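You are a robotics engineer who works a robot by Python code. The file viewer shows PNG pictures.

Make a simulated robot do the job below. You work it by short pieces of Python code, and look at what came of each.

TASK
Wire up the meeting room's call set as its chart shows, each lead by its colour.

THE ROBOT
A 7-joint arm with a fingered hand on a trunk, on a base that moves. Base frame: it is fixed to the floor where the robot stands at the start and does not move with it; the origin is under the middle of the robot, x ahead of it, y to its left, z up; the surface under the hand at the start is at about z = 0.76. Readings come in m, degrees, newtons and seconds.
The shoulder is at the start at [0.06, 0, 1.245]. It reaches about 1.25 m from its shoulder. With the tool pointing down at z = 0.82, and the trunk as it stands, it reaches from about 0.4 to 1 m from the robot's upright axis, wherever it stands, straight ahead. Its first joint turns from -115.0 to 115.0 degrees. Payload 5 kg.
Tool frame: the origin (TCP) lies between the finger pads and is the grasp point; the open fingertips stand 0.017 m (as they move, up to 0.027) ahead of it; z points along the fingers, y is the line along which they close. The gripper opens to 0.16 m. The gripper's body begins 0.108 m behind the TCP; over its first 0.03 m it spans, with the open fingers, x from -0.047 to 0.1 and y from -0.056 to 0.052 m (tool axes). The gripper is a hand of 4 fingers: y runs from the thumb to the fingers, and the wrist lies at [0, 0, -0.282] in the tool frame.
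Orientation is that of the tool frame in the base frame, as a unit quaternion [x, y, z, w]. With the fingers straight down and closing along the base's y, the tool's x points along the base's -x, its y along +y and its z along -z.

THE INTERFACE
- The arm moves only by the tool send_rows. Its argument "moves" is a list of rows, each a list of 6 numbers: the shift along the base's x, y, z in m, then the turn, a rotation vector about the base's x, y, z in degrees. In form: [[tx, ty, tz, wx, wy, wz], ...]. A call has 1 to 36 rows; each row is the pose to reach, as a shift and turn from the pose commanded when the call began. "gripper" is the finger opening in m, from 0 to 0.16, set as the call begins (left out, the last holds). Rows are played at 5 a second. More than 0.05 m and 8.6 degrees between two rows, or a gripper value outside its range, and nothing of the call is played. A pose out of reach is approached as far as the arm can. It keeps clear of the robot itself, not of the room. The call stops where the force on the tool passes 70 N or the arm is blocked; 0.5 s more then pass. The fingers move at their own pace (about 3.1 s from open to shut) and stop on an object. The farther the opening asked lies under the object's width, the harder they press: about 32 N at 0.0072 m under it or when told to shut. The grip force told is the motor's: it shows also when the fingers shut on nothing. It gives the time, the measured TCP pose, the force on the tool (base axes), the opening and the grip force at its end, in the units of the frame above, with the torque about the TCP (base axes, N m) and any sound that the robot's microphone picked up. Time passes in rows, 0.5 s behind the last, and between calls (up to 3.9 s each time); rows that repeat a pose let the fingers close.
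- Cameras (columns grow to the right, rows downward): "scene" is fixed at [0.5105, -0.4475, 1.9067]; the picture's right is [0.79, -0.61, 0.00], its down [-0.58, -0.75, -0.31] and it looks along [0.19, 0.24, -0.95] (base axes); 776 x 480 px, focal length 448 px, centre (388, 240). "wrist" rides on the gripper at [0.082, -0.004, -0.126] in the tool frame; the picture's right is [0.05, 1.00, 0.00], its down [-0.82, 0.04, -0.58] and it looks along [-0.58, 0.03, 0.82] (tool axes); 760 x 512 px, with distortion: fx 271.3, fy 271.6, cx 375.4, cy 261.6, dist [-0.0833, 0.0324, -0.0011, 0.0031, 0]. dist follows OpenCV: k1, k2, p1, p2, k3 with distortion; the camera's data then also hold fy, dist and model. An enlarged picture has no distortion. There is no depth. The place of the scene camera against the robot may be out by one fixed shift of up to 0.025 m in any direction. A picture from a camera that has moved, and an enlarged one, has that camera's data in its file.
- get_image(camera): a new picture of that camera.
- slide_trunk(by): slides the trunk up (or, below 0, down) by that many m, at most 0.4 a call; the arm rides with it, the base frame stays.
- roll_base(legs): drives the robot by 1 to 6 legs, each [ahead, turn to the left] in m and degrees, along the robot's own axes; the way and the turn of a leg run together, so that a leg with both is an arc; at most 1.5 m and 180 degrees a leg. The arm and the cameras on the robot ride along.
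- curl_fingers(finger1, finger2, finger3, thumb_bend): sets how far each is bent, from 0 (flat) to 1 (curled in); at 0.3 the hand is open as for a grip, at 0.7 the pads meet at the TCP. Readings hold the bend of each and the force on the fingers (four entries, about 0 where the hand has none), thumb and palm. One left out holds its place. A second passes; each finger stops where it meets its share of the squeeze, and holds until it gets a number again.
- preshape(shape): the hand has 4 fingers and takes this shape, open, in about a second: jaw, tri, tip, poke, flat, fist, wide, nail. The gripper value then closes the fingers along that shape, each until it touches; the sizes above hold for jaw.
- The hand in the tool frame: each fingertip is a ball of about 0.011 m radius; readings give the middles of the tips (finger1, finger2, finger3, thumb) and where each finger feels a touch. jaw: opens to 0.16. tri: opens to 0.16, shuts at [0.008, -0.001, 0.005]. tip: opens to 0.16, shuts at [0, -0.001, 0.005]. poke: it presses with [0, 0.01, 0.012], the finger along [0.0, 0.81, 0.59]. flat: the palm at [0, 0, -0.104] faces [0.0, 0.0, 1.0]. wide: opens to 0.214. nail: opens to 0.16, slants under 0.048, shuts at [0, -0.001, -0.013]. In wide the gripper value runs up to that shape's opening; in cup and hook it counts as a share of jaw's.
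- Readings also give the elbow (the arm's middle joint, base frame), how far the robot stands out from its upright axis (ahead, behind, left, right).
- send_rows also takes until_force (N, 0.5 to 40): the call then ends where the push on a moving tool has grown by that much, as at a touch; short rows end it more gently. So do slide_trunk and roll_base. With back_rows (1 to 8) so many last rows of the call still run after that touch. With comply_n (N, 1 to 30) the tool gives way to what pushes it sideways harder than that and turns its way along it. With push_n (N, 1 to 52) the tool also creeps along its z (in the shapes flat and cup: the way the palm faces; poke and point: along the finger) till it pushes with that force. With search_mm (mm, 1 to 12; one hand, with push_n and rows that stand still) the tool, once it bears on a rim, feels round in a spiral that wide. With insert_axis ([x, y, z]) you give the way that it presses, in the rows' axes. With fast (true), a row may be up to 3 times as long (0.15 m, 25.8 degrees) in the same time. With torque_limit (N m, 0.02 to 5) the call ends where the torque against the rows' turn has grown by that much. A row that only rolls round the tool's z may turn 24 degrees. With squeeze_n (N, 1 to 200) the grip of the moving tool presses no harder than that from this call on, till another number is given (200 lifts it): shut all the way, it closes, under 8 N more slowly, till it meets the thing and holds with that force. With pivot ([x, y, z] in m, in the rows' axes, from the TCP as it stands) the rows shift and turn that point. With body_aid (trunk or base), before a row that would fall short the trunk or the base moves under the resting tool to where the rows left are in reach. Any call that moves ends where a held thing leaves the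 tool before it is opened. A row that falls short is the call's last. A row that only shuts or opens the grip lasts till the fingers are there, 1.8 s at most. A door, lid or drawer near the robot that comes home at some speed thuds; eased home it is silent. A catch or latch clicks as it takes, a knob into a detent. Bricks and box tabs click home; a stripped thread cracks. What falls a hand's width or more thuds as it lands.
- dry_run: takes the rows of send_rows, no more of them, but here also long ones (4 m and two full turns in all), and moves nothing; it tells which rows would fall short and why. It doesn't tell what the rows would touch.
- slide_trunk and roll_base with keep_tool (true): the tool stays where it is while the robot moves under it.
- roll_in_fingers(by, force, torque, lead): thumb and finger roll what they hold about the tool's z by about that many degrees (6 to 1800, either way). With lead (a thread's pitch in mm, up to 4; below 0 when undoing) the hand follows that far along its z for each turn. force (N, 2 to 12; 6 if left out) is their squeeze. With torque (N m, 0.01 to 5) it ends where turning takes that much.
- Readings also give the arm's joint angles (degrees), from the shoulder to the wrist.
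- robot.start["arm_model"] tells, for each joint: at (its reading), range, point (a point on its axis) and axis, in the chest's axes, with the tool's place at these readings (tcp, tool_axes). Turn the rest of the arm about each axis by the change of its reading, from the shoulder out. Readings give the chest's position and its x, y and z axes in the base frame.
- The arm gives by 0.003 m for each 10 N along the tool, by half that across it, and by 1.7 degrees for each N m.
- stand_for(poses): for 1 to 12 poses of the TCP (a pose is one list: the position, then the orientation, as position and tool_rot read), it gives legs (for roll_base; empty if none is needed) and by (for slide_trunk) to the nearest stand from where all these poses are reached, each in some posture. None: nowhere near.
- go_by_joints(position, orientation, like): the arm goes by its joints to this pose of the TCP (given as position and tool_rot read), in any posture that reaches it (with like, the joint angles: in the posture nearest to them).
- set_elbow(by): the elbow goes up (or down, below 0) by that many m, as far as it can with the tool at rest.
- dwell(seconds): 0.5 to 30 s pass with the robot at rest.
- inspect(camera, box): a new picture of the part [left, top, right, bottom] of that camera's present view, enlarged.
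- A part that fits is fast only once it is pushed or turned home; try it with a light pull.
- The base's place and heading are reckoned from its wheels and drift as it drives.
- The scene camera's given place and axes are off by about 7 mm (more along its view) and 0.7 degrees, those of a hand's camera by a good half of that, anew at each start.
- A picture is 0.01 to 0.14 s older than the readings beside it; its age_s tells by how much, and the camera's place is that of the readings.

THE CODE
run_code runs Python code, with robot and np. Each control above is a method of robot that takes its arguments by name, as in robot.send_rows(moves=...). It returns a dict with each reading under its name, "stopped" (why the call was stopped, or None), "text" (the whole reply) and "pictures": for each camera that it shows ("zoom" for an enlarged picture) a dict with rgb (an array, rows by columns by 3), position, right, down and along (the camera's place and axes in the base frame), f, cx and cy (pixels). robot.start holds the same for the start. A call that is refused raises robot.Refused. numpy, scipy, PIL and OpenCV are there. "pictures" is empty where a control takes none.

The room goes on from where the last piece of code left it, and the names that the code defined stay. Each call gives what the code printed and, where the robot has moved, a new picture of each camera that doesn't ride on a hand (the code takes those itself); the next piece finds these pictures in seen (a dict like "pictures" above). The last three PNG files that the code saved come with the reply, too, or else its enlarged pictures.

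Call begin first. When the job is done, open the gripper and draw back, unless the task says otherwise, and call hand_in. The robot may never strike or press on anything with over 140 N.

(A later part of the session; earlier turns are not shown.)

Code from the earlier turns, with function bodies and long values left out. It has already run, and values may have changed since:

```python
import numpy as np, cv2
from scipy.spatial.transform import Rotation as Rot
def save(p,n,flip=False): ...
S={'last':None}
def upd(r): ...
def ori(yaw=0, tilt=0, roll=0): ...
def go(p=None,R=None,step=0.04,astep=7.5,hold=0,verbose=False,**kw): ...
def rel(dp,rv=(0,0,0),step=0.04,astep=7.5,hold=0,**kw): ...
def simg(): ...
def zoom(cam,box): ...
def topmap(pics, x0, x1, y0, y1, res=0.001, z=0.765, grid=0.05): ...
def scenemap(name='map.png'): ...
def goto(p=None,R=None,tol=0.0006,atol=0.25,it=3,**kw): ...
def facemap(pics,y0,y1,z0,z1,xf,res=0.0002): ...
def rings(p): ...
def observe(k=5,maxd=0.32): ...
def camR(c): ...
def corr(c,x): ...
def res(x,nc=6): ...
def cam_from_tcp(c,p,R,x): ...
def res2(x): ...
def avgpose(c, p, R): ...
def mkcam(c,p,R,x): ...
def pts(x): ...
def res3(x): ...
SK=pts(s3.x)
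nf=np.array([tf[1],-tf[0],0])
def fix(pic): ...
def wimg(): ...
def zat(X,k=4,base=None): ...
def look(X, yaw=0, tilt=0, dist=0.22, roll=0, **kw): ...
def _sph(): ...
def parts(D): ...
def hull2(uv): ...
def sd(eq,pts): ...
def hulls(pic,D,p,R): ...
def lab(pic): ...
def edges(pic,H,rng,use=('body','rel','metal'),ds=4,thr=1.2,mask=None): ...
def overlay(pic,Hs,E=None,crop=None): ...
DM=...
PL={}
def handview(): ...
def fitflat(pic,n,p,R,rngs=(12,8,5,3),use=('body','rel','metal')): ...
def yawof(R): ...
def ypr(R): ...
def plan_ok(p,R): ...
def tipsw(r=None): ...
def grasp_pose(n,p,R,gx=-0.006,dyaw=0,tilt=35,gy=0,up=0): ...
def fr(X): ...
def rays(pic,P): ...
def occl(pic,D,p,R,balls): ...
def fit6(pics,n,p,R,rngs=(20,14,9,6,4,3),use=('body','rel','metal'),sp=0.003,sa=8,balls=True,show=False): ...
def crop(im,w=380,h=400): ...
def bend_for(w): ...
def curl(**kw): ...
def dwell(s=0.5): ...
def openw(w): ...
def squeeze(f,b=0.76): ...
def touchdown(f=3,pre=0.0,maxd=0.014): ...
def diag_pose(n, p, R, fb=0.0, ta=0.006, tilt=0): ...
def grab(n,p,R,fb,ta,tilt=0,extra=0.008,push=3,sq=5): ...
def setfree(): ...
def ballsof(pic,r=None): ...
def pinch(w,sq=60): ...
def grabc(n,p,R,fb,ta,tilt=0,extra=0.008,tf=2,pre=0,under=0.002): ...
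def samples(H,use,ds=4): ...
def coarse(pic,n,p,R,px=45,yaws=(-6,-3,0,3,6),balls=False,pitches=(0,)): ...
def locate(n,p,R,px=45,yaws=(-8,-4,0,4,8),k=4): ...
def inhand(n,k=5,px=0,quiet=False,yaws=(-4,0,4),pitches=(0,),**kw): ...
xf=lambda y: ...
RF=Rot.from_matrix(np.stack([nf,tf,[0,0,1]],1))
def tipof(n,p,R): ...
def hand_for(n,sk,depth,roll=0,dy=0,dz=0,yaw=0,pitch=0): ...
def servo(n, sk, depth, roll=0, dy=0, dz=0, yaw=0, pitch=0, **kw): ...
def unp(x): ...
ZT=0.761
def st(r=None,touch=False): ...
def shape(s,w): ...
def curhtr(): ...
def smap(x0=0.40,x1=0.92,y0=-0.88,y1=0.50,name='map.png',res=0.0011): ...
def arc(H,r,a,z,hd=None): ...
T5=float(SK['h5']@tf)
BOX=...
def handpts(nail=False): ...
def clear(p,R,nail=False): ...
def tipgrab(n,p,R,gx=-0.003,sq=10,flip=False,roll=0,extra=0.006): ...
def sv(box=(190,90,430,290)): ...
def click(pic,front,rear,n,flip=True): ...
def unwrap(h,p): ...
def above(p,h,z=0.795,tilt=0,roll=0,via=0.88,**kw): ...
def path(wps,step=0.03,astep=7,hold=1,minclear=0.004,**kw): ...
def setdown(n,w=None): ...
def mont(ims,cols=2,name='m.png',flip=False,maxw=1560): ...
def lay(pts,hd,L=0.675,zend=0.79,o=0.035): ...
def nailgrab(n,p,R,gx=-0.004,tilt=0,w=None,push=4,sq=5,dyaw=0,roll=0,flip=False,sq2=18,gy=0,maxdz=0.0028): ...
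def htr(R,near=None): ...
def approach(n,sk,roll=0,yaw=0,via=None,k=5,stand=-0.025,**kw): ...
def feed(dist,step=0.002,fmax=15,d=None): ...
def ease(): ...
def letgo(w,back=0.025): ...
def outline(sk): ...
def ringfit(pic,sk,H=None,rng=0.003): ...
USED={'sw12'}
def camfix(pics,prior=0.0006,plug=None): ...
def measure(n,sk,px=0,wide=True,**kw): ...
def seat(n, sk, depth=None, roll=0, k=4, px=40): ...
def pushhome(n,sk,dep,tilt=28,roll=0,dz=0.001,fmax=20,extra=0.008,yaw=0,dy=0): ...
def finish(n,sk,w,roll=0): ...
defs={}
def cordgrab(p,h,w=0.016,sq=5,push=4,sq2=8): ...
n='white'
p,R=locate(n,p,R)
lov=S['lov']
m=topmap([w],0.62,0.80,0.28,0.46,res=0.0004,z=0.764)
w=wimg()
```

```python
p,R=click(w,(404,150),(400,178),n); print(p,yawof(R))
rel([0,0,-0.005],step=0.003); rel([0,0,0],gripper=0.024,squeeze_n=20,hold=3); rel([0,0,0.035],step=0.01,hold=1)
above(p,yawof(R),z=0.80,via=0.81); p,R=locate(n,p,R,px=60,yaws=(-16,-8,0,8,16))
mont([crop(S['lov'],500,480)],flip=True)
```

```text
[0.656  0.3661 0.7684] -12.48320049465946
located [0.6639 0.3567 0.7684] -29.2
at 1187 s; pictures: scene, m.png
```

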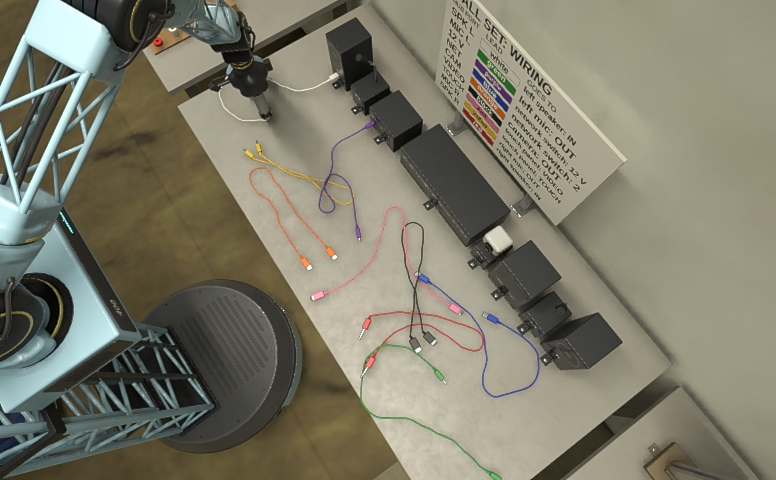

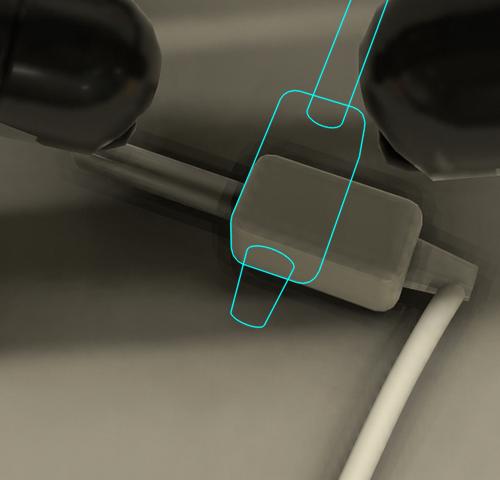

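```python
w=wimg(); z=zat(p,4,w); 
p,R=click(z,(130+250,205),(130+405,255),n) if False else (p,R)
H,W=S['lov'].shape[:2]; ox,oy=(W-500)//2,(H-480)//2
zz=zat(np.array([0.656,0.3661,0.7684]),4,w)
p,R=click(zz,(ox+252,oy+183),(ox+408,oy+232),n); print(p,yawof(R))
above(p,yawof(R),z=0.80,via=0.81); p,R=locate(n,p,R,px=60,yaws=(-12,-6,0,6,12))
mont([crop(S['lov'],700,500)],flip=True)
```

```text
[0.657  0.3533 0.7684] 61.243376802952326
located [0.654  0.354  0.7684] 59.7
at 1190 s; pictures: scene, m.png
```

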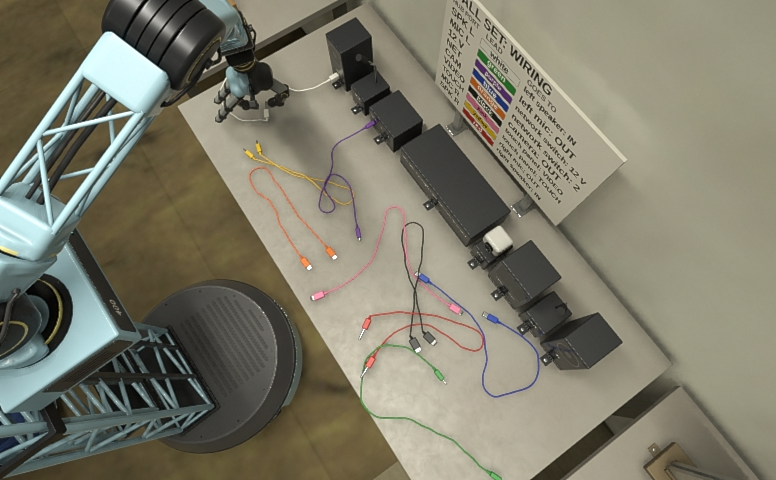

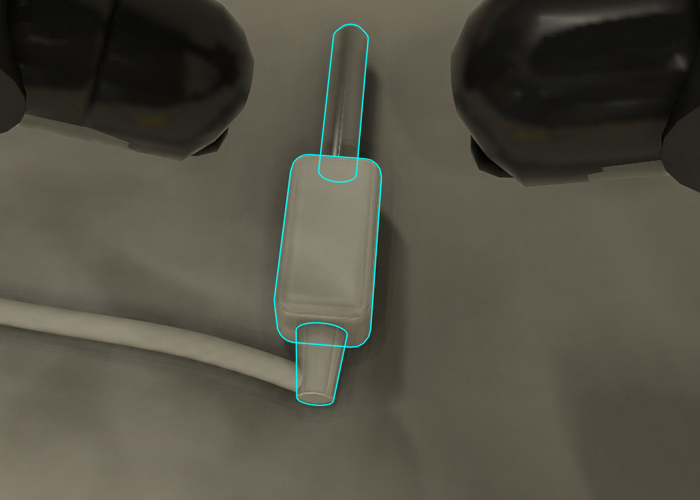

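```python
nailgrab(n,p,R,gx=-0.003)
rel([0,0,0.02],step=0.01,hold=1); dwell(); pp,RR=inhand(n,px=30,k=4); st(touch=True)
mont([crop(S['ov'][0],500,500)],flip=True)
for ro in (20,24,28,32):
    t,Rh=hand_for(n,'h1',DM[n]['ml'],ro); print(ro,t,np.round(htr(Rh),1),clear(t,Rh,True))
```

```text
t 1195.8 p [0.6507 0.3541 0.7588] F [0.3, -0.7, 1.6] w 0.0229 ff [0.0, 1.4, 0.0, 0.0, 0.0, 0.1] [None, [0.0011, 0.0181, -0.0025], None, None] STOP stopped in row 18: the force on the tool changed by as much  
touch dz -0.0002
t 1198.0 p [0.6476 0.3544 0.7598] F [-2.27, 1.37, 4.93] w 0.0115 ff [3.6, 3.9, 2.7, 0.0, 3.9, 0.0] [[0.0303, 0.1135, 0.0016], [-0.0003, 0.0065, -0.0119], [-0.0306, 0.1152, 0.0023], [0.0, -0.0093, -0.0136]]  
t 1201.1 p [0.6501 0.3535 0.7694] F [0.08, 0.24, 0.58] w 0.1296 ff [0.1, 15.3, 0.1, 0.0, 15.3, 0.0] [None, [0.0007, 0.0057, -0.0127], None, [0.0004, -0.0094, -0.0143]]  
in hand [ -2.6  -1.5 -10.2] rel [ 0.9  1.  -2.6] world [0.6539 0.3547 0.8005] [60.6  0.9 -2.7] q 160 0.85
t 1202.4 p [0.6508 0.3537 0.7897] F [-0.66, 0.46, -0.06] w 0.1308 ff [0.1, 15.3, 0.0, 0.1, 15.3, 0.1] [None, [0.0005, 0.0064, -0.0132], None, [0.0005, -0.0088, -0.0136]]  
20 [ 0.8493 -0.0226  0.7921] [-4.3  0.6 22.6] (-0.0355, 'wrist', 'hub')
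24 [ 0.8493 -0.022   0.7925] [-4.3  0.5 26.6] (-0.0355, 'wrist', 'hub')
28 [ 0.8493 -0.0214  0.7929] [-4.4  0.5 30.6] (-0.0355, 'wrist', 'hub')
32 [ 0.8494 -0.0208  0.7934] [-4.4  0.4 34.6] (-0.0355, 'wrist', 'hub')
at 1202 s; pictures: scene, m.png
```

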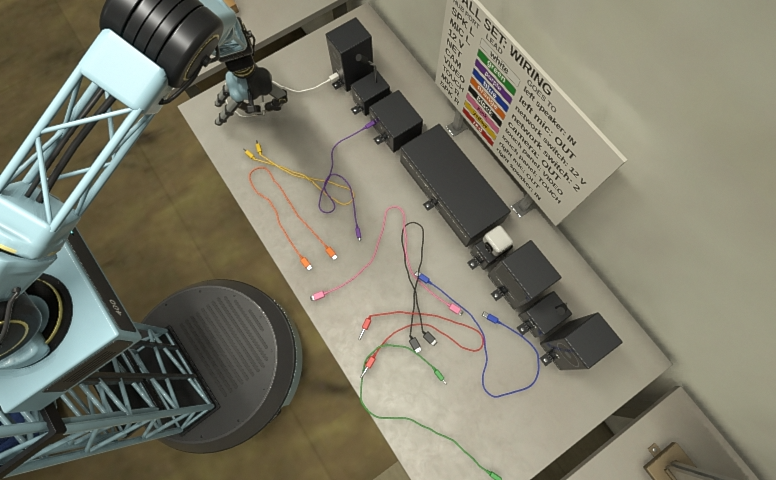

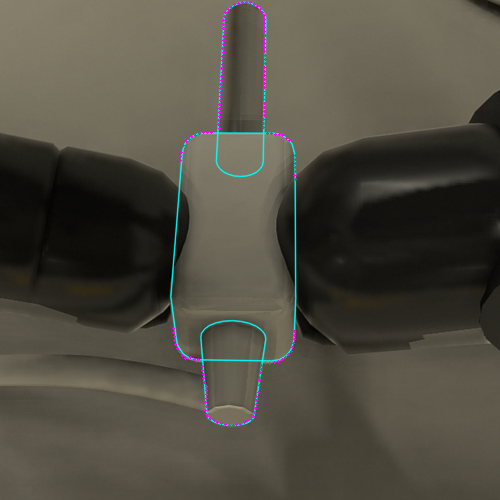

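```python
print(defs['fr'][1]); print(T5, RF.as_euler('ZYX',degrees=True))
Pp,N=handpts(True); Wp=t+Rh.apply(Pp[:,:3]); print(fr(Wp)[-5:], Wp[-5:])
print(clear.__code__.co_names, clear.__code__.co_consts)
```

```text
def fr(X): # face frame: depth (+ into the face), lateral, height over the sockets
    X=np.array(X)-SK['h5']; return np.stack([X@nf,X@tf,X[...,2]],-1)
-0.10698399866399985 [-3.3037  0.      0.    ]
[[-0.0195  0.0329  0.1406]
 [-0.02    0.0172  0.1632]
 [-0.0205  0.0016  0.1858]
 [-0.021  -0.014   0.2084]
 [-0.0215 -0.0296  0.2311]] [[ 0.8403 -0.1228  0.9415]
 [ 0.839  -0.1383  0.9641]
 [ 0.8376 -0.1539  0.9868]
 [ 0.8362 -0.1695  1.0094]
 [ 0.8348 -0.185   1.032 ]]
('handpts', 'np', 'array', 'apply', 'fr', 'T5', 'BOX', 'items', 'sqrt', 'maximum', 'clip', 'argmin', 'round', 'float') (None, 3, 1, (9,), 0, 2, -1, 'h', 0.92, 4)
at 1202 s; pictures: none, as the robot has not moved
```

```python
src='''
COL={'h1':'white','h2':'green','h3':'purple','h4':'blue','h5':'orange','h6':'black','h7':'pink','h8':'yellow','h9':'red','spkL':'white','micL':'green','sw12':'purple','sw2':'blue','cam':'orange','tpV':'black','tpT':'pink','micR':'yellow','spkR':'red'}
def clear(p,R,nail=False,allb=False,used=None):
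    P,N=handpts(nail); W=np.array(p)+R.apply(P[:,:3]); F=fr(W); F[:,1]+=T5; F[:,2]=W[:,2]; res=[]
    for k,(a,b,top,d0) in BOX.items():
        d=np.sqrt(np.maximum(d0-F[:,0],0)**2+(F[:,1]-np.clip(F[:,1],a,b))**2+np.maximum(F[:,2]-top,0)**2+(np.maximum(.92-F[:,2],0)**2 if k[-1]=='h' else 0))-P[:,3]
        i=d.argmin(); res.append((round(float(d[i]),4),N[i],k))
    for k in (USED if used is None else used):
        D=DM[COL[k]]; G=RF.inv().apply(W-SK[k]); hw,hh=D['W']/2,D['H']/2
        if D['round']: hw=hh=hw*1.12
        d1=np.sqrt(np.maximum(-D['L']-G[:,0],0)**2+np.maximum(abs(G[:,1])-hw,0)**2+np.maximum(abs(G[:,2])-hh,0)**2)
        d2=np.sqrt(np.maximum(-D['L']-0.016-G[:,0],0)**2+G[:,1]**2+G[:,2]**2)-0.0035
        d=np.minimum(d1,d2)-P[:,3]; i=d.argmin(); res.append((round(float(d[i]),4),N[i],'plug '+k))
    res.sort()
    return res[:4] if allb else res[0]
'''
open('h31.py','w').write(src); exec(src)
for ro in (20,24,28,32):
    t,Rh=hand_for(n,'h1',DM[n]['ml'],ro); print(ro,t,np.round(htr(Rh),1),clear(t,Rh,True,True))
```

```text
20 [ 0.8493 -0.0226  0.7921] [-4.3  0.6 22.6] [(-0.003, 'f3', 'sw'), (0.0034, 'th', 'hub'), (0.0436, 'f3', 'plug sw12'), (0.0758, 'f3', 'micL')]
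24 [ 0.8493 -0.022   0.7925] [-4.3  0.5 26.6] [(0.0034, 'th', 'hub'), (0.0048, 'f3', 'sw'), (0.0524, 'f3', 'plug sw12'), (0.0812, 'f3', 'micL')]
28 [ 0.8493 -0.0214  0.7929] [-4.4  0.5 30.6] [(0.0034, 'th', 'hub'), (0.0124, 'f3', 'sw'), (0.0612, 'f3', 'plug sw12'), (0.0875, 'f3', 'micL')]
32 [ 0.8494 -0.0208  0.7934] [-4.4  0.4 34.6] [(0.0034, 'th', 'hub'), (0.0196, 'f3', 'sw'), (0.07, 'f3', 'plug sw12'), (0.0895, 'wrist', 'chart')]
at 1202 s; pictures: none, as the robot has not moved
```

```python
path([([0.66,0.35,0.90],45),([0.70,0.20,1.0],0),([0.72,-0.02,0.98],-4,0,15),([0.75,-0.02,0.88],-4,0,28)],step=0.025,astep=6); dwell(); st(touch=True)
pp,RR=inhand(n,px=30,k=4)
ims=approach(n,'h1',roll=26,k=4); mont(ims,flip=True)
```

```text
t 1210.1 p [ 0.7488 -0.0208  0.8813] F [-0.06, -0.19, -0.4] w 0.1308 ff [0.0, 15.4, 0.0, 0.0, 15.5, 0.0] [None, [0.0, 0.0055, -0.0131], None, [-0.0001, -0.0088, -0.0141]]  
in hand [ -2.3  -1.5 -10.7] rel [ 0.8  1.  -2.7] world [ 0.7509 -0.0277  0.8899] [-2.5  0.1 25.6] q 160 0.99
t 1213.3 p [ 0.7948 -0.0181  0.7918] F [0.18, 0.02, -0.07] w 0.1308 ff [0.0, 15.6, 0.0, 0.1, 15.5, 0.0]   
tip [-25.9   1.   -1.4] ypr [ 0.4  0.6 24.9] ih [ -1.8  -1.5 -11.1] [ 0.7  1.4 -3.5] cam [-0.6  0.  -0.7] ['h1', 'h2', 'h3'] q 152 0.93
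tip [-6.9  0.1 -0.1] ypr [-0.2 -0.2 26.4] ih [ -1.9  -1.5 -11. ] [ 0.7  1.1 -3.2] cam [-1.6 -0.2 -0.3] ['h1', 'h2', 'h3'] q 151 0.93
tip [-2.1  0.2  0.7] ypr [-0.1 -0.1 26.7] ih [ -1.8  -1.5 -11.2] [ 0.7  1.2 -2.9] cam [-0.3  0.8 -0.9] ['h1', 'h2', 'h3'] q 152 0.97
t 1215.9 p [ 0.8189 -0.0199  0.7935] F [-0.01, 0.0, -0.26] w 0.1308 ff [0.1, 15.5, 0.0, 0.0, 15.5, 0.0]
at 1216 s; pictures: scene, m.png
```

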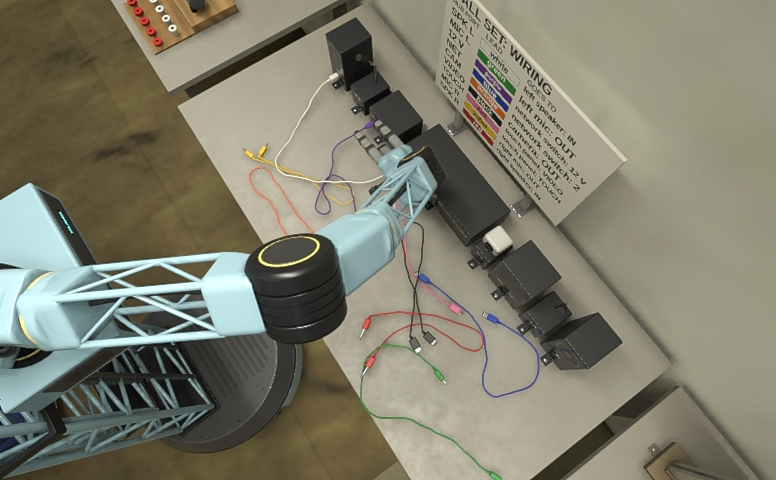

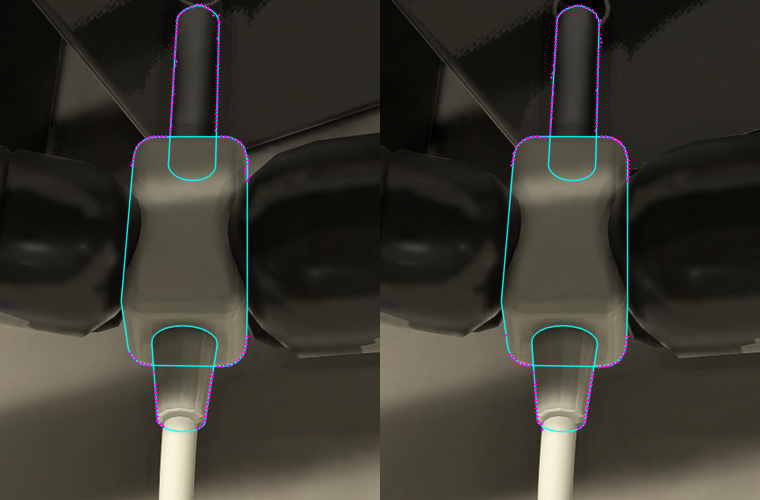

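```python
rel([0,0,-0.0003],hold=1)
ok=feed(0.020,step=0.004,fmax=5)
if S['fed']>0.019 and not ok: ok=feed(0.018,step=0.002,fmax=14)
print(ok); z=zat(SK['h1']-nf*0.02,4); mont([crop(z['rgb'],500,500)],flip=True)
```

```text
4.0:0.0(-0.2,0.0) | 8.0:-0.5(-0.1,-0.4) | 12.0:0.2(-0.3,-0.6) | 16.0:3.2(-0.3,0.0) | 20.0:3.2(-0.5,-0.4)
t 1223.9 p [ 0.8374 -0.0207  0.793 ] F [-3.18, -0.34, -0.43] w 0.1308 ff [0.0, 15.4, 0.1, 0.0, 16.1, 0.1]   
2.0:5.5(-0.8,-0.1) | 4.0:6.9(-0.5,-0.2) | 6.0:9.4(-1.3,0.3) | 8.0:13.2(-2.0,1.0) | 10.0:9.2(-1.0,0.9) | 12.0:9.3(-1.1,1.4) | 14.0:9.3(-1.2,1.4) | 16.0:10.3(-2.3,0.2) snap
t 1232.7 p [ 0.8516 -0.0224  0.7924] F [-10.37, -1.69, 0.2] w 0.1308 ff [0.0, 15.5, 0.1, 0.0, 17.5, 0.0]   snap
True
at 1233 s; pictures: scene, m.png
```

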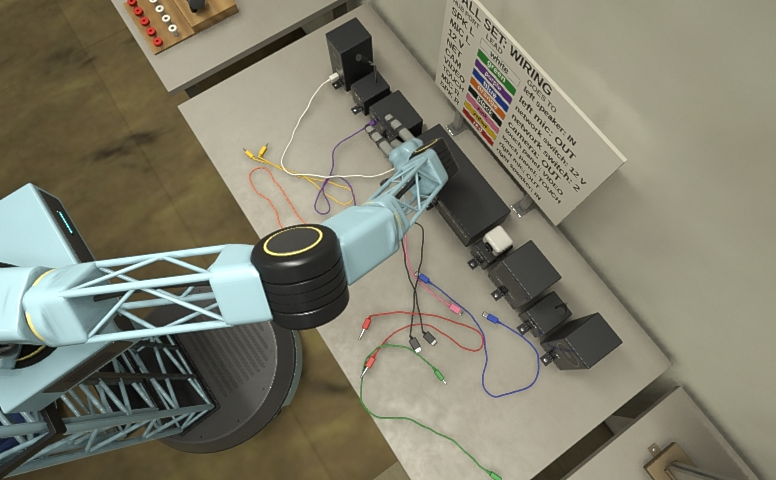

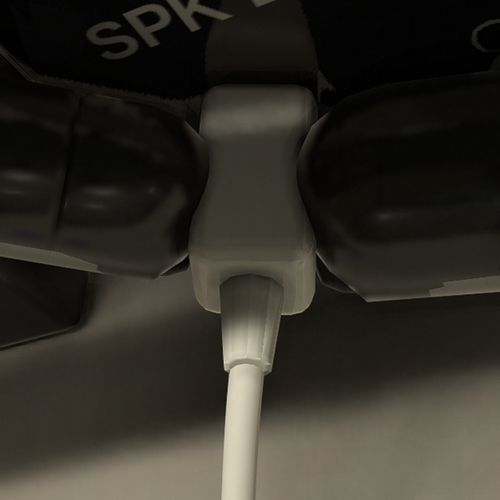

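```python
finish(n,'h1',0.026); st(touch=True); print(S['last']['fingertips'])
path([([0.76,-0.03,0.87],-3.3,10,0)],step=0.015); dwell()
z=zat(SK['h1']-nf*0.015,4); mont([crop(z['rgb'],600,500)],flip=True)
path([([0.62,-0.30,1.05],-3.3,0,0)],step=0.035); path([([0.45,-0.55,1.15],-40,0,0)],step=0.035); smap()
```

```text
1.5:12.5(-2.8,2.0) | 3.0:16.3(-3.0,2.7)
t 1234.9 p [ 0.8531 -0.0209  0.7931] F [-16.49, -2.09, 2.73] w 0.1308 ff [0.1, 16.1, 0.0, 0.0, 17.9, 0.0]   
t 1238.9 p [ 0.8515 -0.0208  0.7918] F [-0.86, -0.17, 0.64] w 0.1308 ff [0.1, 16.1, 0.1, 0.1, 16.3, 0.0]   
t 1240.9 p [ 0.8504 -0.0212  0.7927] F [-0.31, -0.31, 0.69] w 0.0265 ff [0.0, 0.1, 0.1, 0.1, 0.0, 0.0]   
t 1243.1 p [ 0.8224 -0.0305  0.8293] F [-0.1, 0.2, 1.2] w 0.0265 ff [0.0, 0.0, 0.1, 0.0, 0.1, 0.0] None  
[[0.03, 0.1238, -0.0149], [-0.0001, 0.0243, -0.0117], [-0.03, 0.1255, -0.0148], [-0.0004, -0.0262, -0.0142]]
at 1251 s; pictures: scene, m.png, map.png
```

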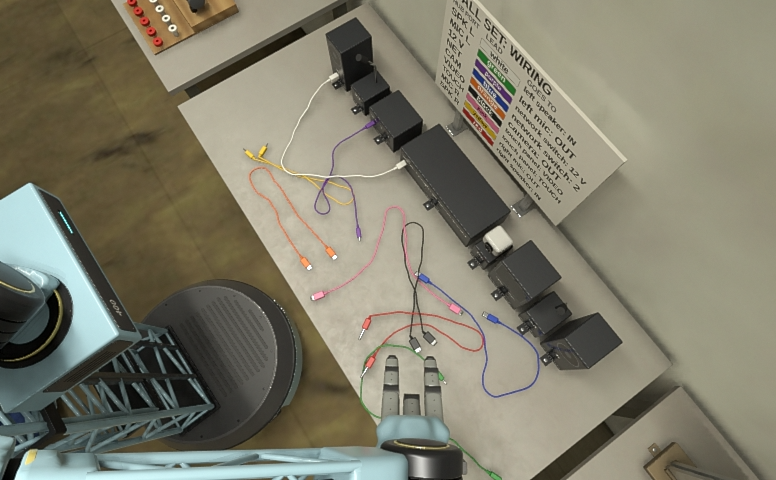

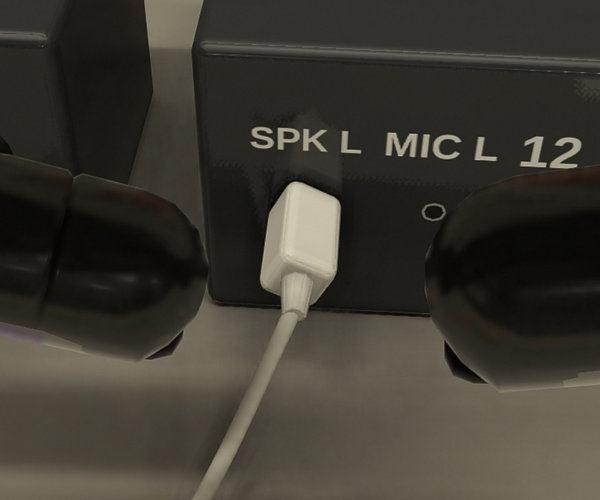

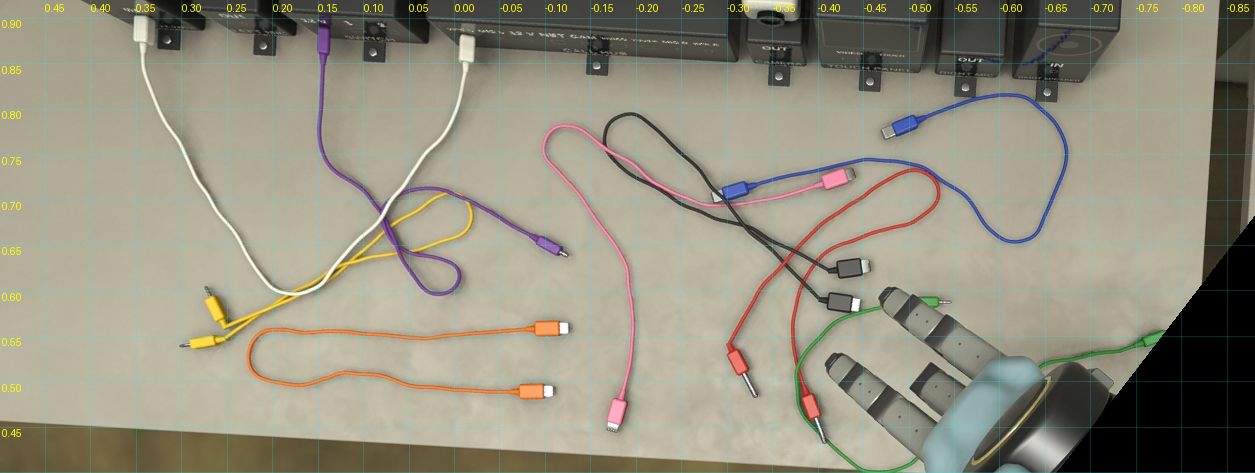

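```python
n='yellow'
shape('tip',0.02)
path([([0.55,-0.2,1.05],0,0,0),([0.54,0.27,0.92],60,0,0)],step=0.04,astep=8)
p=np.array([0.543,0.277,0.767]); R=Rot.from_euler('z',96,degrees=True)
above(p,96,z=0.815); p,R=locate(n,p,R,px=70,yaws=(-12,-6,0,6,12))
w=wimg(); mont([crop(S['lov'],500,500),w['rgb']],flip=True)
```

```text
located [0.5437 0.2745 0.7669] 99.5
at 1264 s; pictures: scene, m.png
```

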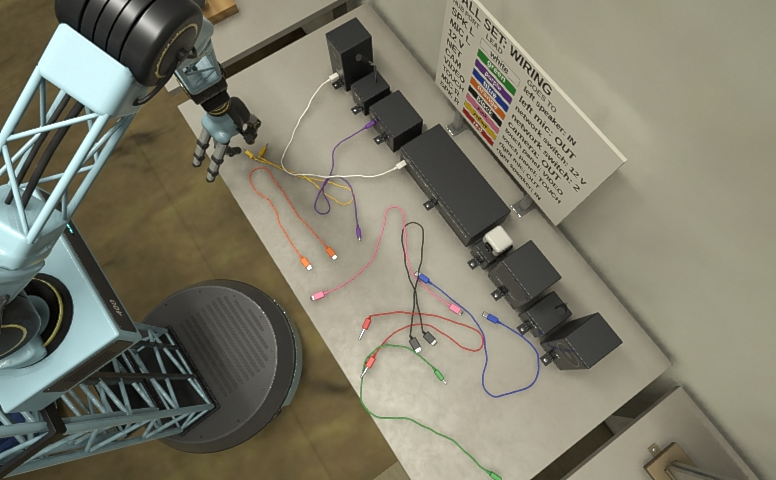

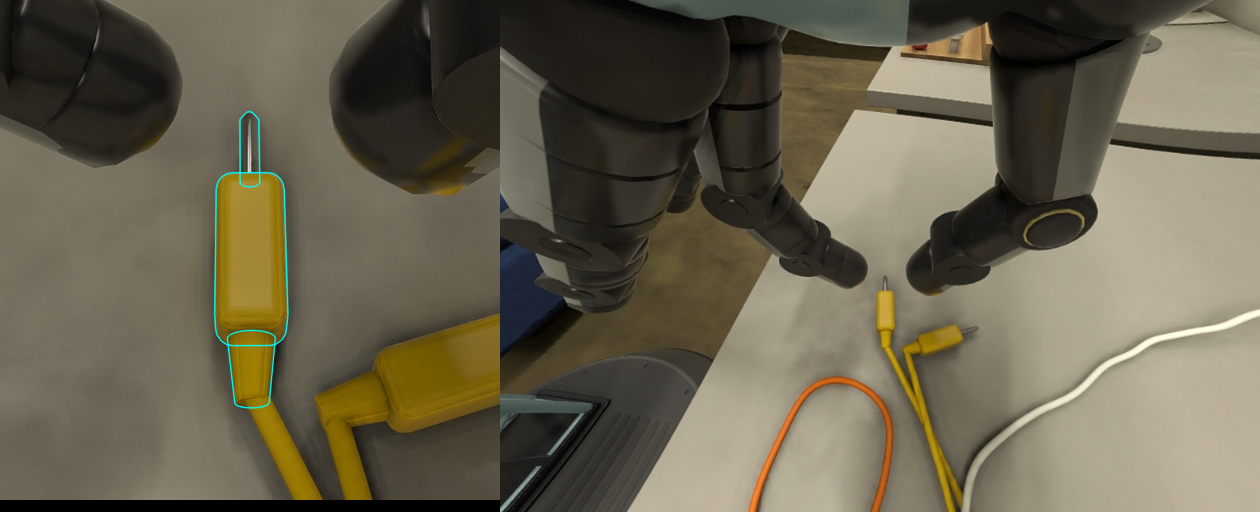

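```python
shape('nail',0.02)
nailgrab(n,p,R,gx=0.001)
rel([0,0,0.02],step=0.01,hold=1); dwell(); pp,RR=inhand(n,px=30,k=4); st(touch=True)
path([([0.53,0.36,0.80],95),([0.54,0.46,0.81],85)],step=0.012,astep=4); dwell(); st()
smap(0.42,0.92,-0.2,0.55,res=0.0009)
```

```text
t 1274.8 p [0.5455 0.2775 0.7583] F [0.4, -0.3, 2.1] w 0.0199 ff [0.0, 0.0, 0.1, 0.1, 1.0, 0.0] [None, None, None, [-0.0004, -0.0231, -0.0021]] STOP stopped in row 19: the force on the tool changed by as much  
touch dz -0.0007
t 1276.9 p [0.5426 0.2763 0.7591] F [-2.27, -0.44, 3.98] w 0.0086 ff [4.1, 3.9, 1.5, 0.1, 4.1, 0.1] [[0.0321, 0.1082, 0.0002], [0.0, 0.0057, -0.0121], [-0.0289, 0.0947, 0.0003], [0.0006, -0.009, -0.0129]]  
t 1279.8 p [0.5444 0.277  0.7695] F [-0.78, -0.04, 0.17] w 0.1241 ff [0.1, 14.8, 0.0, 0.0, 14.6, 0.1] [None, [-0.0001, 0.0051, -0.0124], None, [0.0, -0.0069, -0.0139]]  
in hand [ 0.8 -0.5 -9. ] rel [-0.4 -0.1 -3.1] world [0.5463 0.2757 0.7983] [98.9  0.2 -3.1] q 115 0.98
t 1281.2 p [0.5452 0.2761 0.7892] F [0.09, 0.12, -0.39] w 0.1274 ff [0.0, 14.7, 0.0, 0.0, 14.7, 0.0] [None, [0.0002, 0.0052, -0.013], None, [0.0004, -0.0068, -0.0143]]  
t 1285.7 p [0.5402 0.4602 0.8101] F [-0.04, -0.01, -0.27] w 0.1274 ff [0.0, 14.7, 0.1, 0.0, 14.7, 0.0]
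at 1286 s; pictures: scene, map.png
```

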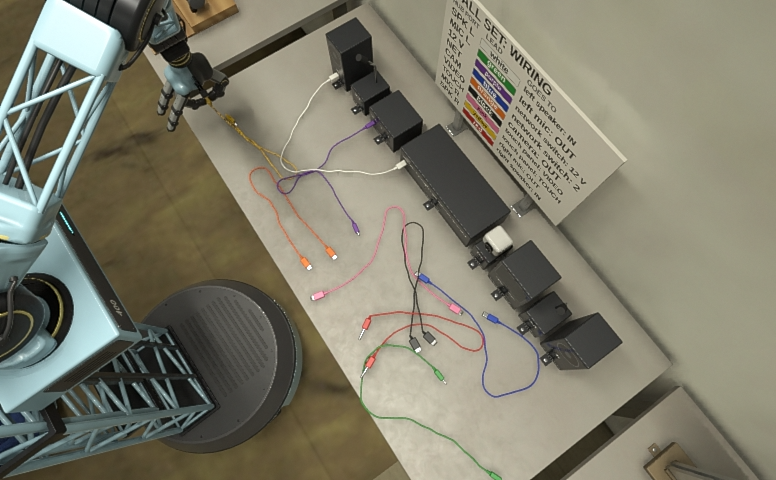

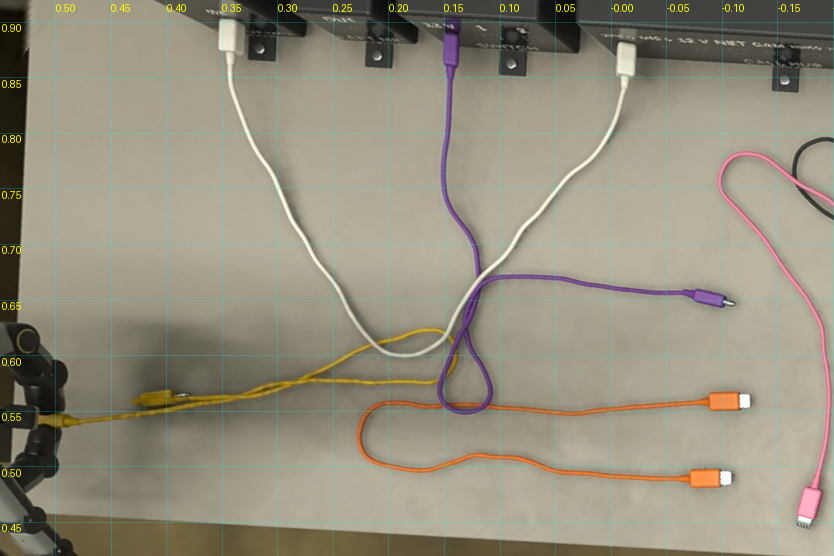

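```python
path([([0.54,0.54,0.88],85),([0.56,0.50,1.05],60)],step=0.015,astep=4); dwell(); st()
s1=zoom('scene',[130,20,400,260])['rgb']
path([([0.56,0.42,1.25],20),([0.56,0.40,1.46],0)],step=0.02,astep=4); dwell(2); st(touch=True)
w=wimg(); mont([s1,w['rgb'][::-1,::-1]],flip=False)
```

```text
t 1291.9 p [0.5601 0.4998 1.0503] F [-0.37, 0.01, 0.21] w 0.1274 ff [0.0, 14.6, 0.1, 0.0, 14.6, 0.0]   
t 1300.7 p [0.5612 0.4011 1.46  ] F [-0.1, -0.08, -0.43] w 0.1274 ff [0.1, 14.6, 0.0, 0.0, 14.5, 0.0] [None, [0.0004, 0.0047, -0.0129], None, [0.0006, -0.0062, -0.0147]]
at 1301 s; pictures: scene, m.png
```

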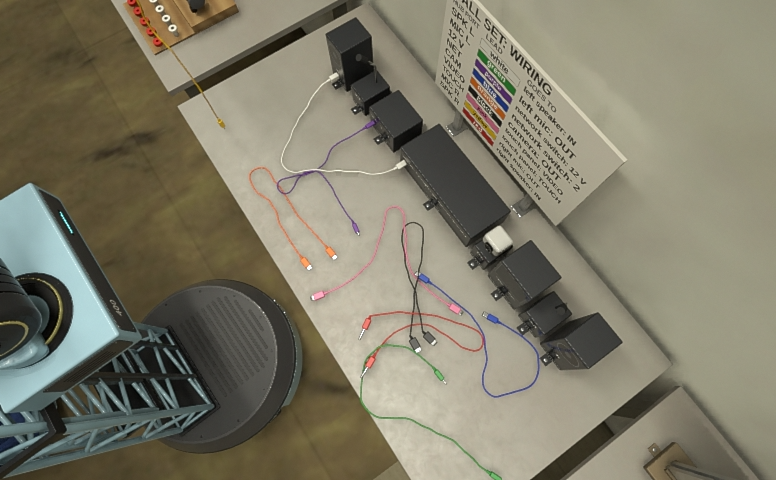

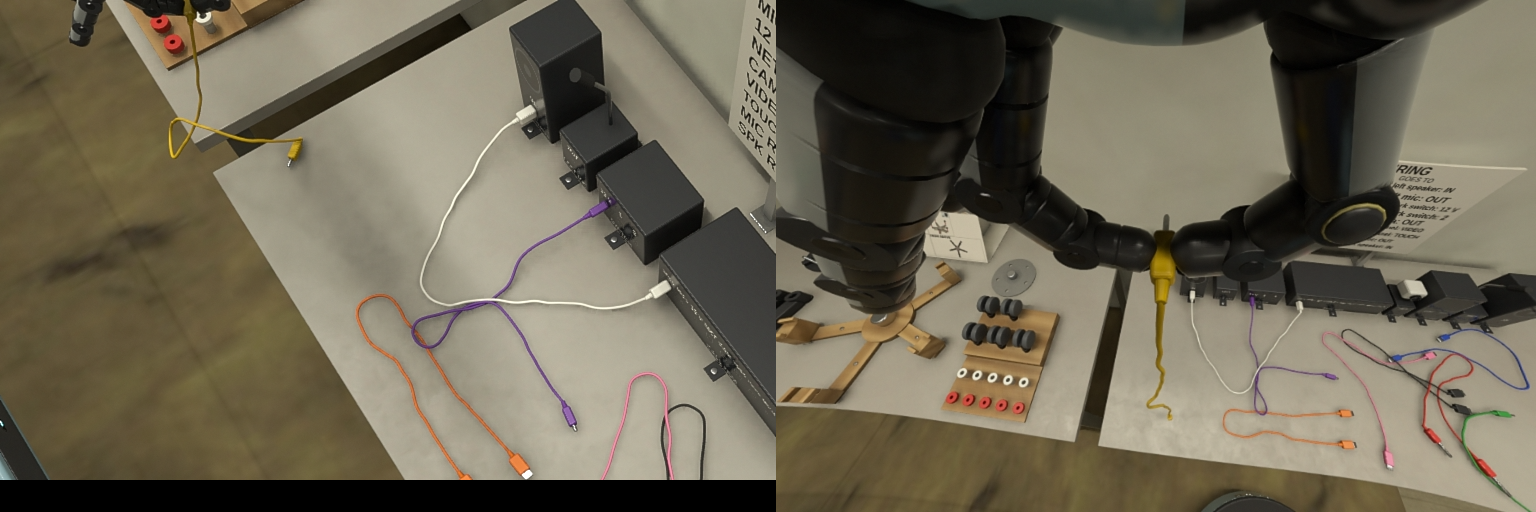

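```python
src='''
def laypath(pts,hds,L=0.70,zend=0.80):
    pts=np.array(pts,float); s=np.r_[0,np.cumsum(np.linalg.norm(np.diff(pts,axis=0),axis=1))]; print('arc',s[-1].round(3))
    return [([q[0],q[1],zend+(ZT+L-zend)*(1-si/s[-1])],h) for q,si,h in zip(pts,s,hds)]
'''
open('h32.py','w').write(src); exec(src)
wps=laypath([(0.72,0.47),(0.54,0.47),(0.52,0.39),(0.58,0.37),(0.80,0.40)],[0,0,0,0,5],L=0.70)
print(wps); print(plan_ok(wps[0][0],ori(0)))
path([([0.56,0.40,1.49],0),([0.72,0.47,1.49],0)],step=0.02); dwell(2)
path(wps,step=0.015); dwell(); st()
p,R=setdown(n); PL['yellow'][0]=(p,R)
path([([0.66,0.2,0.95],0)],step=0.035); path([([0.5,-0.5,1.1],-60)],step=0.04); smap()
```

```text
arc 0.548
[([np.float64(0.72), np.float64(0.47), np.float64(1.4609999999999999)], 0), ([np.float64(0.54), np.float64(0.47), np.float64(1.243781618018252)], 0), ([np.float64(0.52), np.float64(0.39), np.float64(1.144268914380862)], 0), ([np.float64(0.58), np.float64(0.37), np.float64(1.0679461547454396)], 0), ([np.float64(0.8), np.float64(0.4), np.float64(0.8)], 5)]
every row is in reach
fingertips at the last pose, as now bent (base frame): [[0.688, 0.592, 1.475], [0.718, 0.482, 1.473], [0.748, 0.594, 1.476], [0.718, 0.453, 1.475]]
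t 1324.6 p [0.7999 0.3984 0.8008] F [0.23, 0.34, -0.51] w 0.1274 ff [0.1, 14.5, 0.0, 0.1, 14.5, 0.0]   
t 1327.5 p [0.8007 0.3996 0.758 ] F [0.0, -0.3, 1.2] w 0.1274 ff [0.1, 16.3, 0.0, 0.0, 15.4, 0.0]  STOP stopped in row 7: the force on the tool changed by as much a 
located [0.8    0.3987 0.7669] 2.2
at 1338 s; pictures: scene, map.png
```

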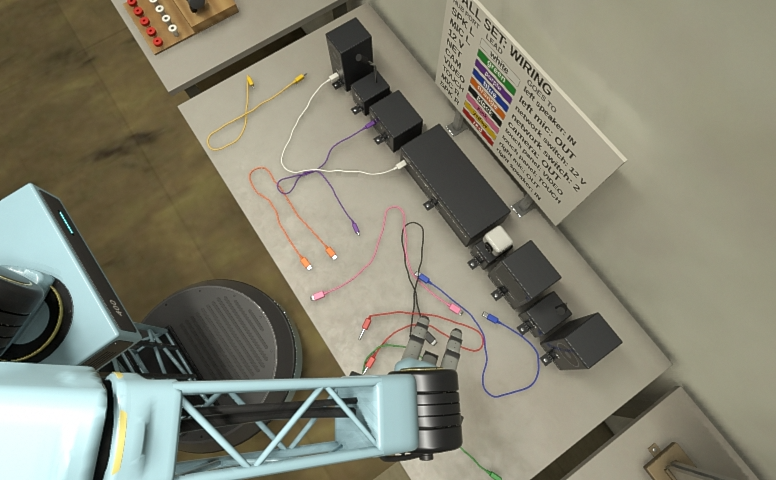

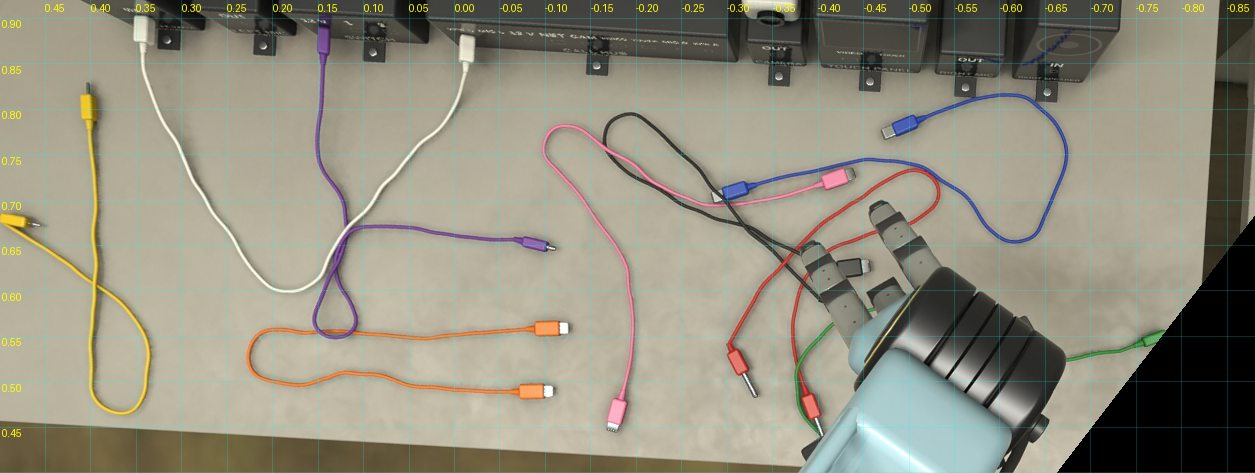

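```python
n='green'; p,R=PL['green'][1]
above(p,-90,z=0.805,via=0.9,gripper=0.018); p,R=locate(n,p,R,px=70,yaws=(-12,-6,0,6,12))
w=wimg(); mont([crop(S['lov'],500,500),w['rgb']],flip=True)
```

```text
located [ 0.5881 -0.5179  0.7669] -89.8
at 1341 s; pictures: scene, m.png
```

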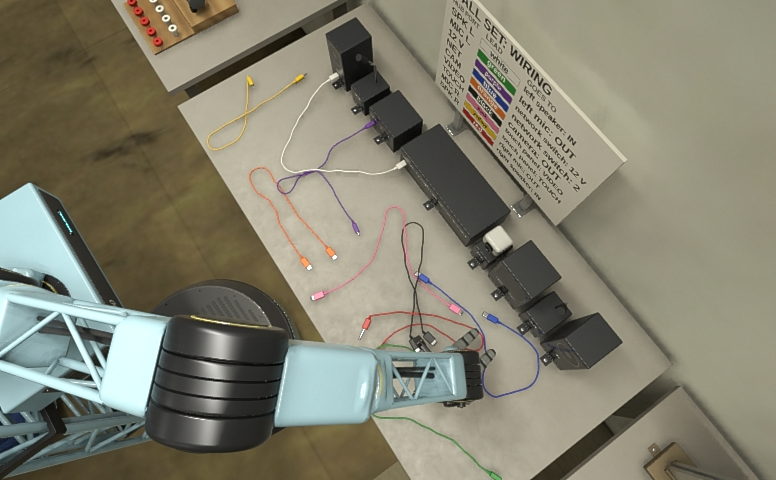

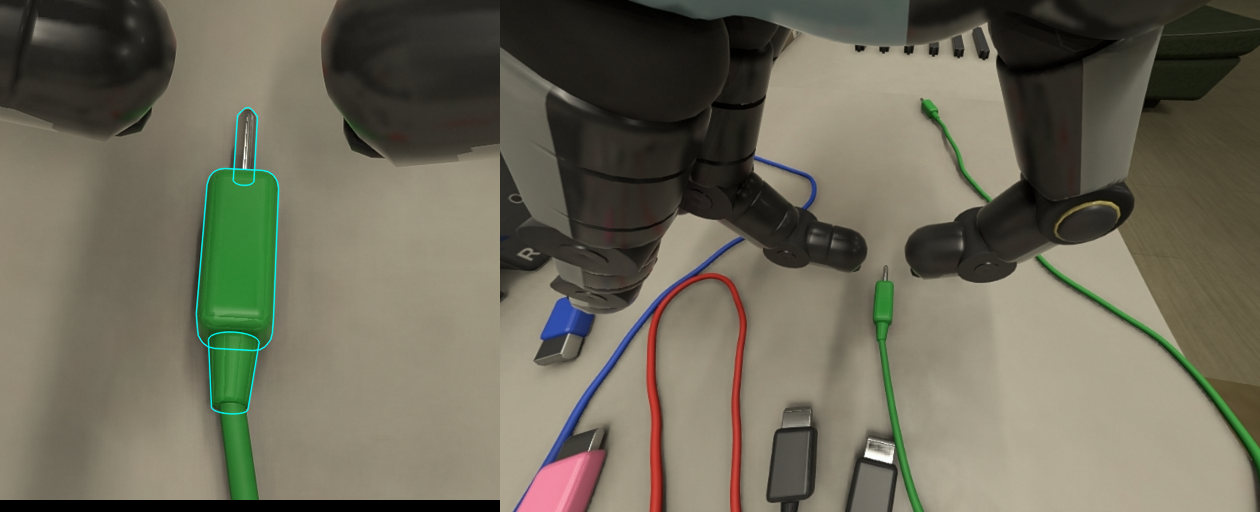

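```python
nailgrab(n,p,R,gx=-0.0215,w=0.015,sq2=0,push=5,roll=3)
rel([0,0,0.02],step=0.01,hold=1); dwell(); pp,RR=inhand(n,px=40,k=4,yaws=(-8,-4,0,4,8),pitches=(-8,0,8)); st(touch=True)
mont([crop(S['ov'][0],500,500)],flip=True)
for ro in (20,26,32):
    t,Rh=hand_for(n,'h2',DM[n]['ml'],ro); print(ro,t,np.round(htr(Rh),1),clear(t,Rh,True,True))
```

```text
t 1347.5 p [ 0.5896 -0.4985  0.7597] F [-0.1, -0.5, 0.8] w 0.0152 ff [0.1, 0.0, 0.0, 0.0, 0.3, 0.0] [None, None, None, [-0.0008, -0.0204, -0.0006]] STOP stopped in row 19: the force on the tool changed by as much  
touch dz -0.0003
t 1350.5 p [ 0.5906 -0.4971  0.7589] F [1.78, 0.44, 5.67] w 0.0007 ff [1.2, 2.9, 0.0, 0.1, 3.6, 0.0] [[0.0297, 0.1083, 0.0072], [-0.0014, 0.0014, -0.0092], None, [-0.0005, -0.0048, -0.007]]  
t 1352.5 p [ 0.5875 -0.4986  0.7688] F [0.15, 0.0, 0.09] w 0.1175 ff [0.1, 2.9, 0.0, 0.0, 2.5, 0.0] [None, [-0.0036, 0.0011, -0.0046], None, [-0.0028, -0.0048, -0.0076]]  
in hand [-25.6  -0.3  -7. ] rel [ 3.2 -6.5 -6.6] world [ 0.5905 -0.5232  0.7965] [-86.6  -6.6  -3.1] q 100 1.0
t 1353.9 p [ 0.5912 -0.4985  0.7893] F [0.09, -0.11, -0.09] w 0.1179 ff [0.0, 2.9, 0.0, 0.1, 2.4, 0.0] [None, [-0.004, 0.0012, -0.0046], None, [-0.0032, -0.004, -0.007]]  
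20 [ 0.8236 -0.0551  0.7981] [-6.9 -8.1 26.2] [(0.0055, 'f3', 'sw'), (0.0059, 'f2', 'plug h1'), (0.0203, 'th', 'hub'), (0.0756, 'f3', 'plug sw12')]
26 [ 0.8237 -0.0548  0.7985] [-7.1 -8.5 32.2] [(0.0078, 'f2', 'plug h1'), (0.0147, 'palm', 'hub'), (0.0165, 'f3', 'sw'), (0.0772, 'wrist', 'chart')]
32 [ 0.8237 -0.0546  0.7989] [-7.4 -9.  38.2] [(0.0041, 'palm', 'hub'), (0.0097, 'f2', 'plug h1'), (0.0268, 'f3', 'sw'), (0.0772, 'wrist', 'chart')]
at 1354 s; pictures: scene, m.png
```

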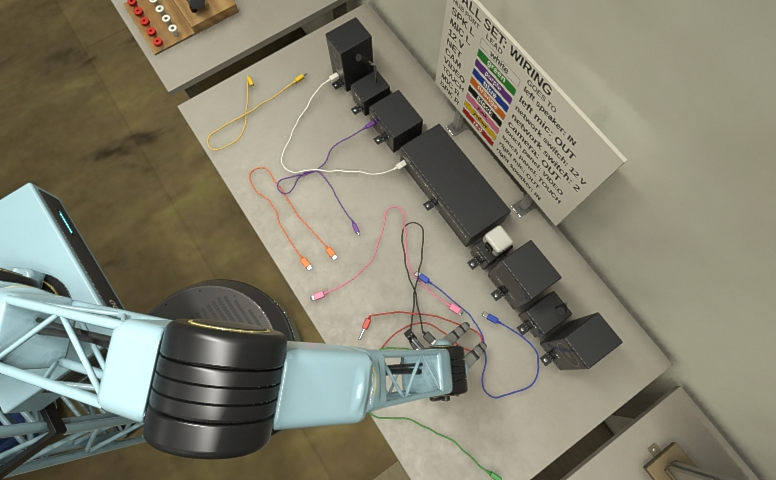

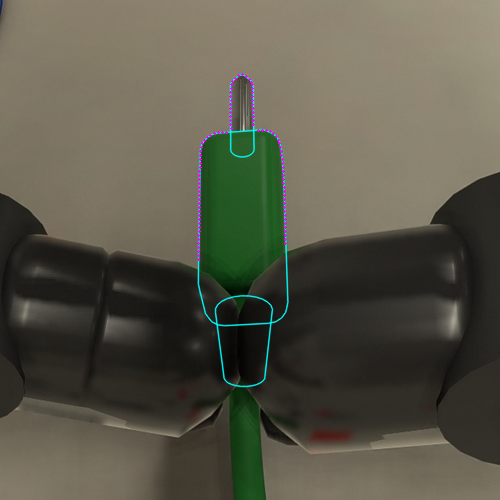

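```python
path([([0.58,-0.50,0.95],-80),([0.58,-0.48,1.12],-60),([0.66,-0.22,1.05],-20,-3,10),([0.73,-0.06,0.95],-7,-6,24),([0.75,-0.056,0.87],-7,-8,28)],step=0.02,astep=5); dwell(); st(touch=True)
pp,RR=inhand(n,px=40,k=4,yaws=(-8,-4,0,4,8),pitches=(-8,0,8))
ims=approach(n,'h2',roll=23,k=5); mont(ims,flip=True)
```

```text
t 1366.1 p [ 0.7493 -0.0548  0.8703] F [0.05, -0.1, -0.33] w 0.1179 ff [0.0, 2.6, 0.0, 0.0, 2.6, 0.0] [None, [-0.0037, 0.0011, -0.0043], None, [-0.0035, -0.0037, -0.0062]]  
in hand [-23.8  -0.5  -9.6] rel [ 3.1 -8.2 -8.5] world [ 0.7743 -0.062   0.8759] [-4.8 -1.7 19.5] q 103 0.99
t 1368.4 p [ 0.7853 -0.052   0.797 ] F [-0.24, -0.04, -0.05] w 0.118 ff [0.0, 2.8, 0.1, 0.0, 2.6, 0.1]   
tip [-27.5  -0.1   0.9] ypr [ 0.5  0.8 23.9] ih [-23.2  -0.5 -10.3] [ 3.  -7.3 -7.9] cam [-1.4  0.4  0.4] ['h2', 'h3'] q 132 0.98
tip [-5.9  0.1 -1.6] ypr [ 0.3  0.4 22. ] ih [-23.5  -0.5 -10. ] [ 2.9 -6.9 -8.7] cam [-1.6  1.5 -0.5] ['h2', 'h3', 'sw1'] q 130 0.96
tip [-3.6  0.7 -1.2] ypr [ 0.2  0.1 23. ] ih [-23.6  -0.5  -9.8] [ 2.9 -7.2 -8.8] cam [-0.4  1.2  0. ] ['h2', 'h3', 'sw1'] q 129 0.98
t 1371.8 p [ 0.8074 -0.0524  0.7951] F [0.1, -0.09, -0.34] w 0.118 ff [0.0, 2.6, 0.0, 0.1, 2.6, 0.0]
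at 1372 s; pictures: scene, m.png
```

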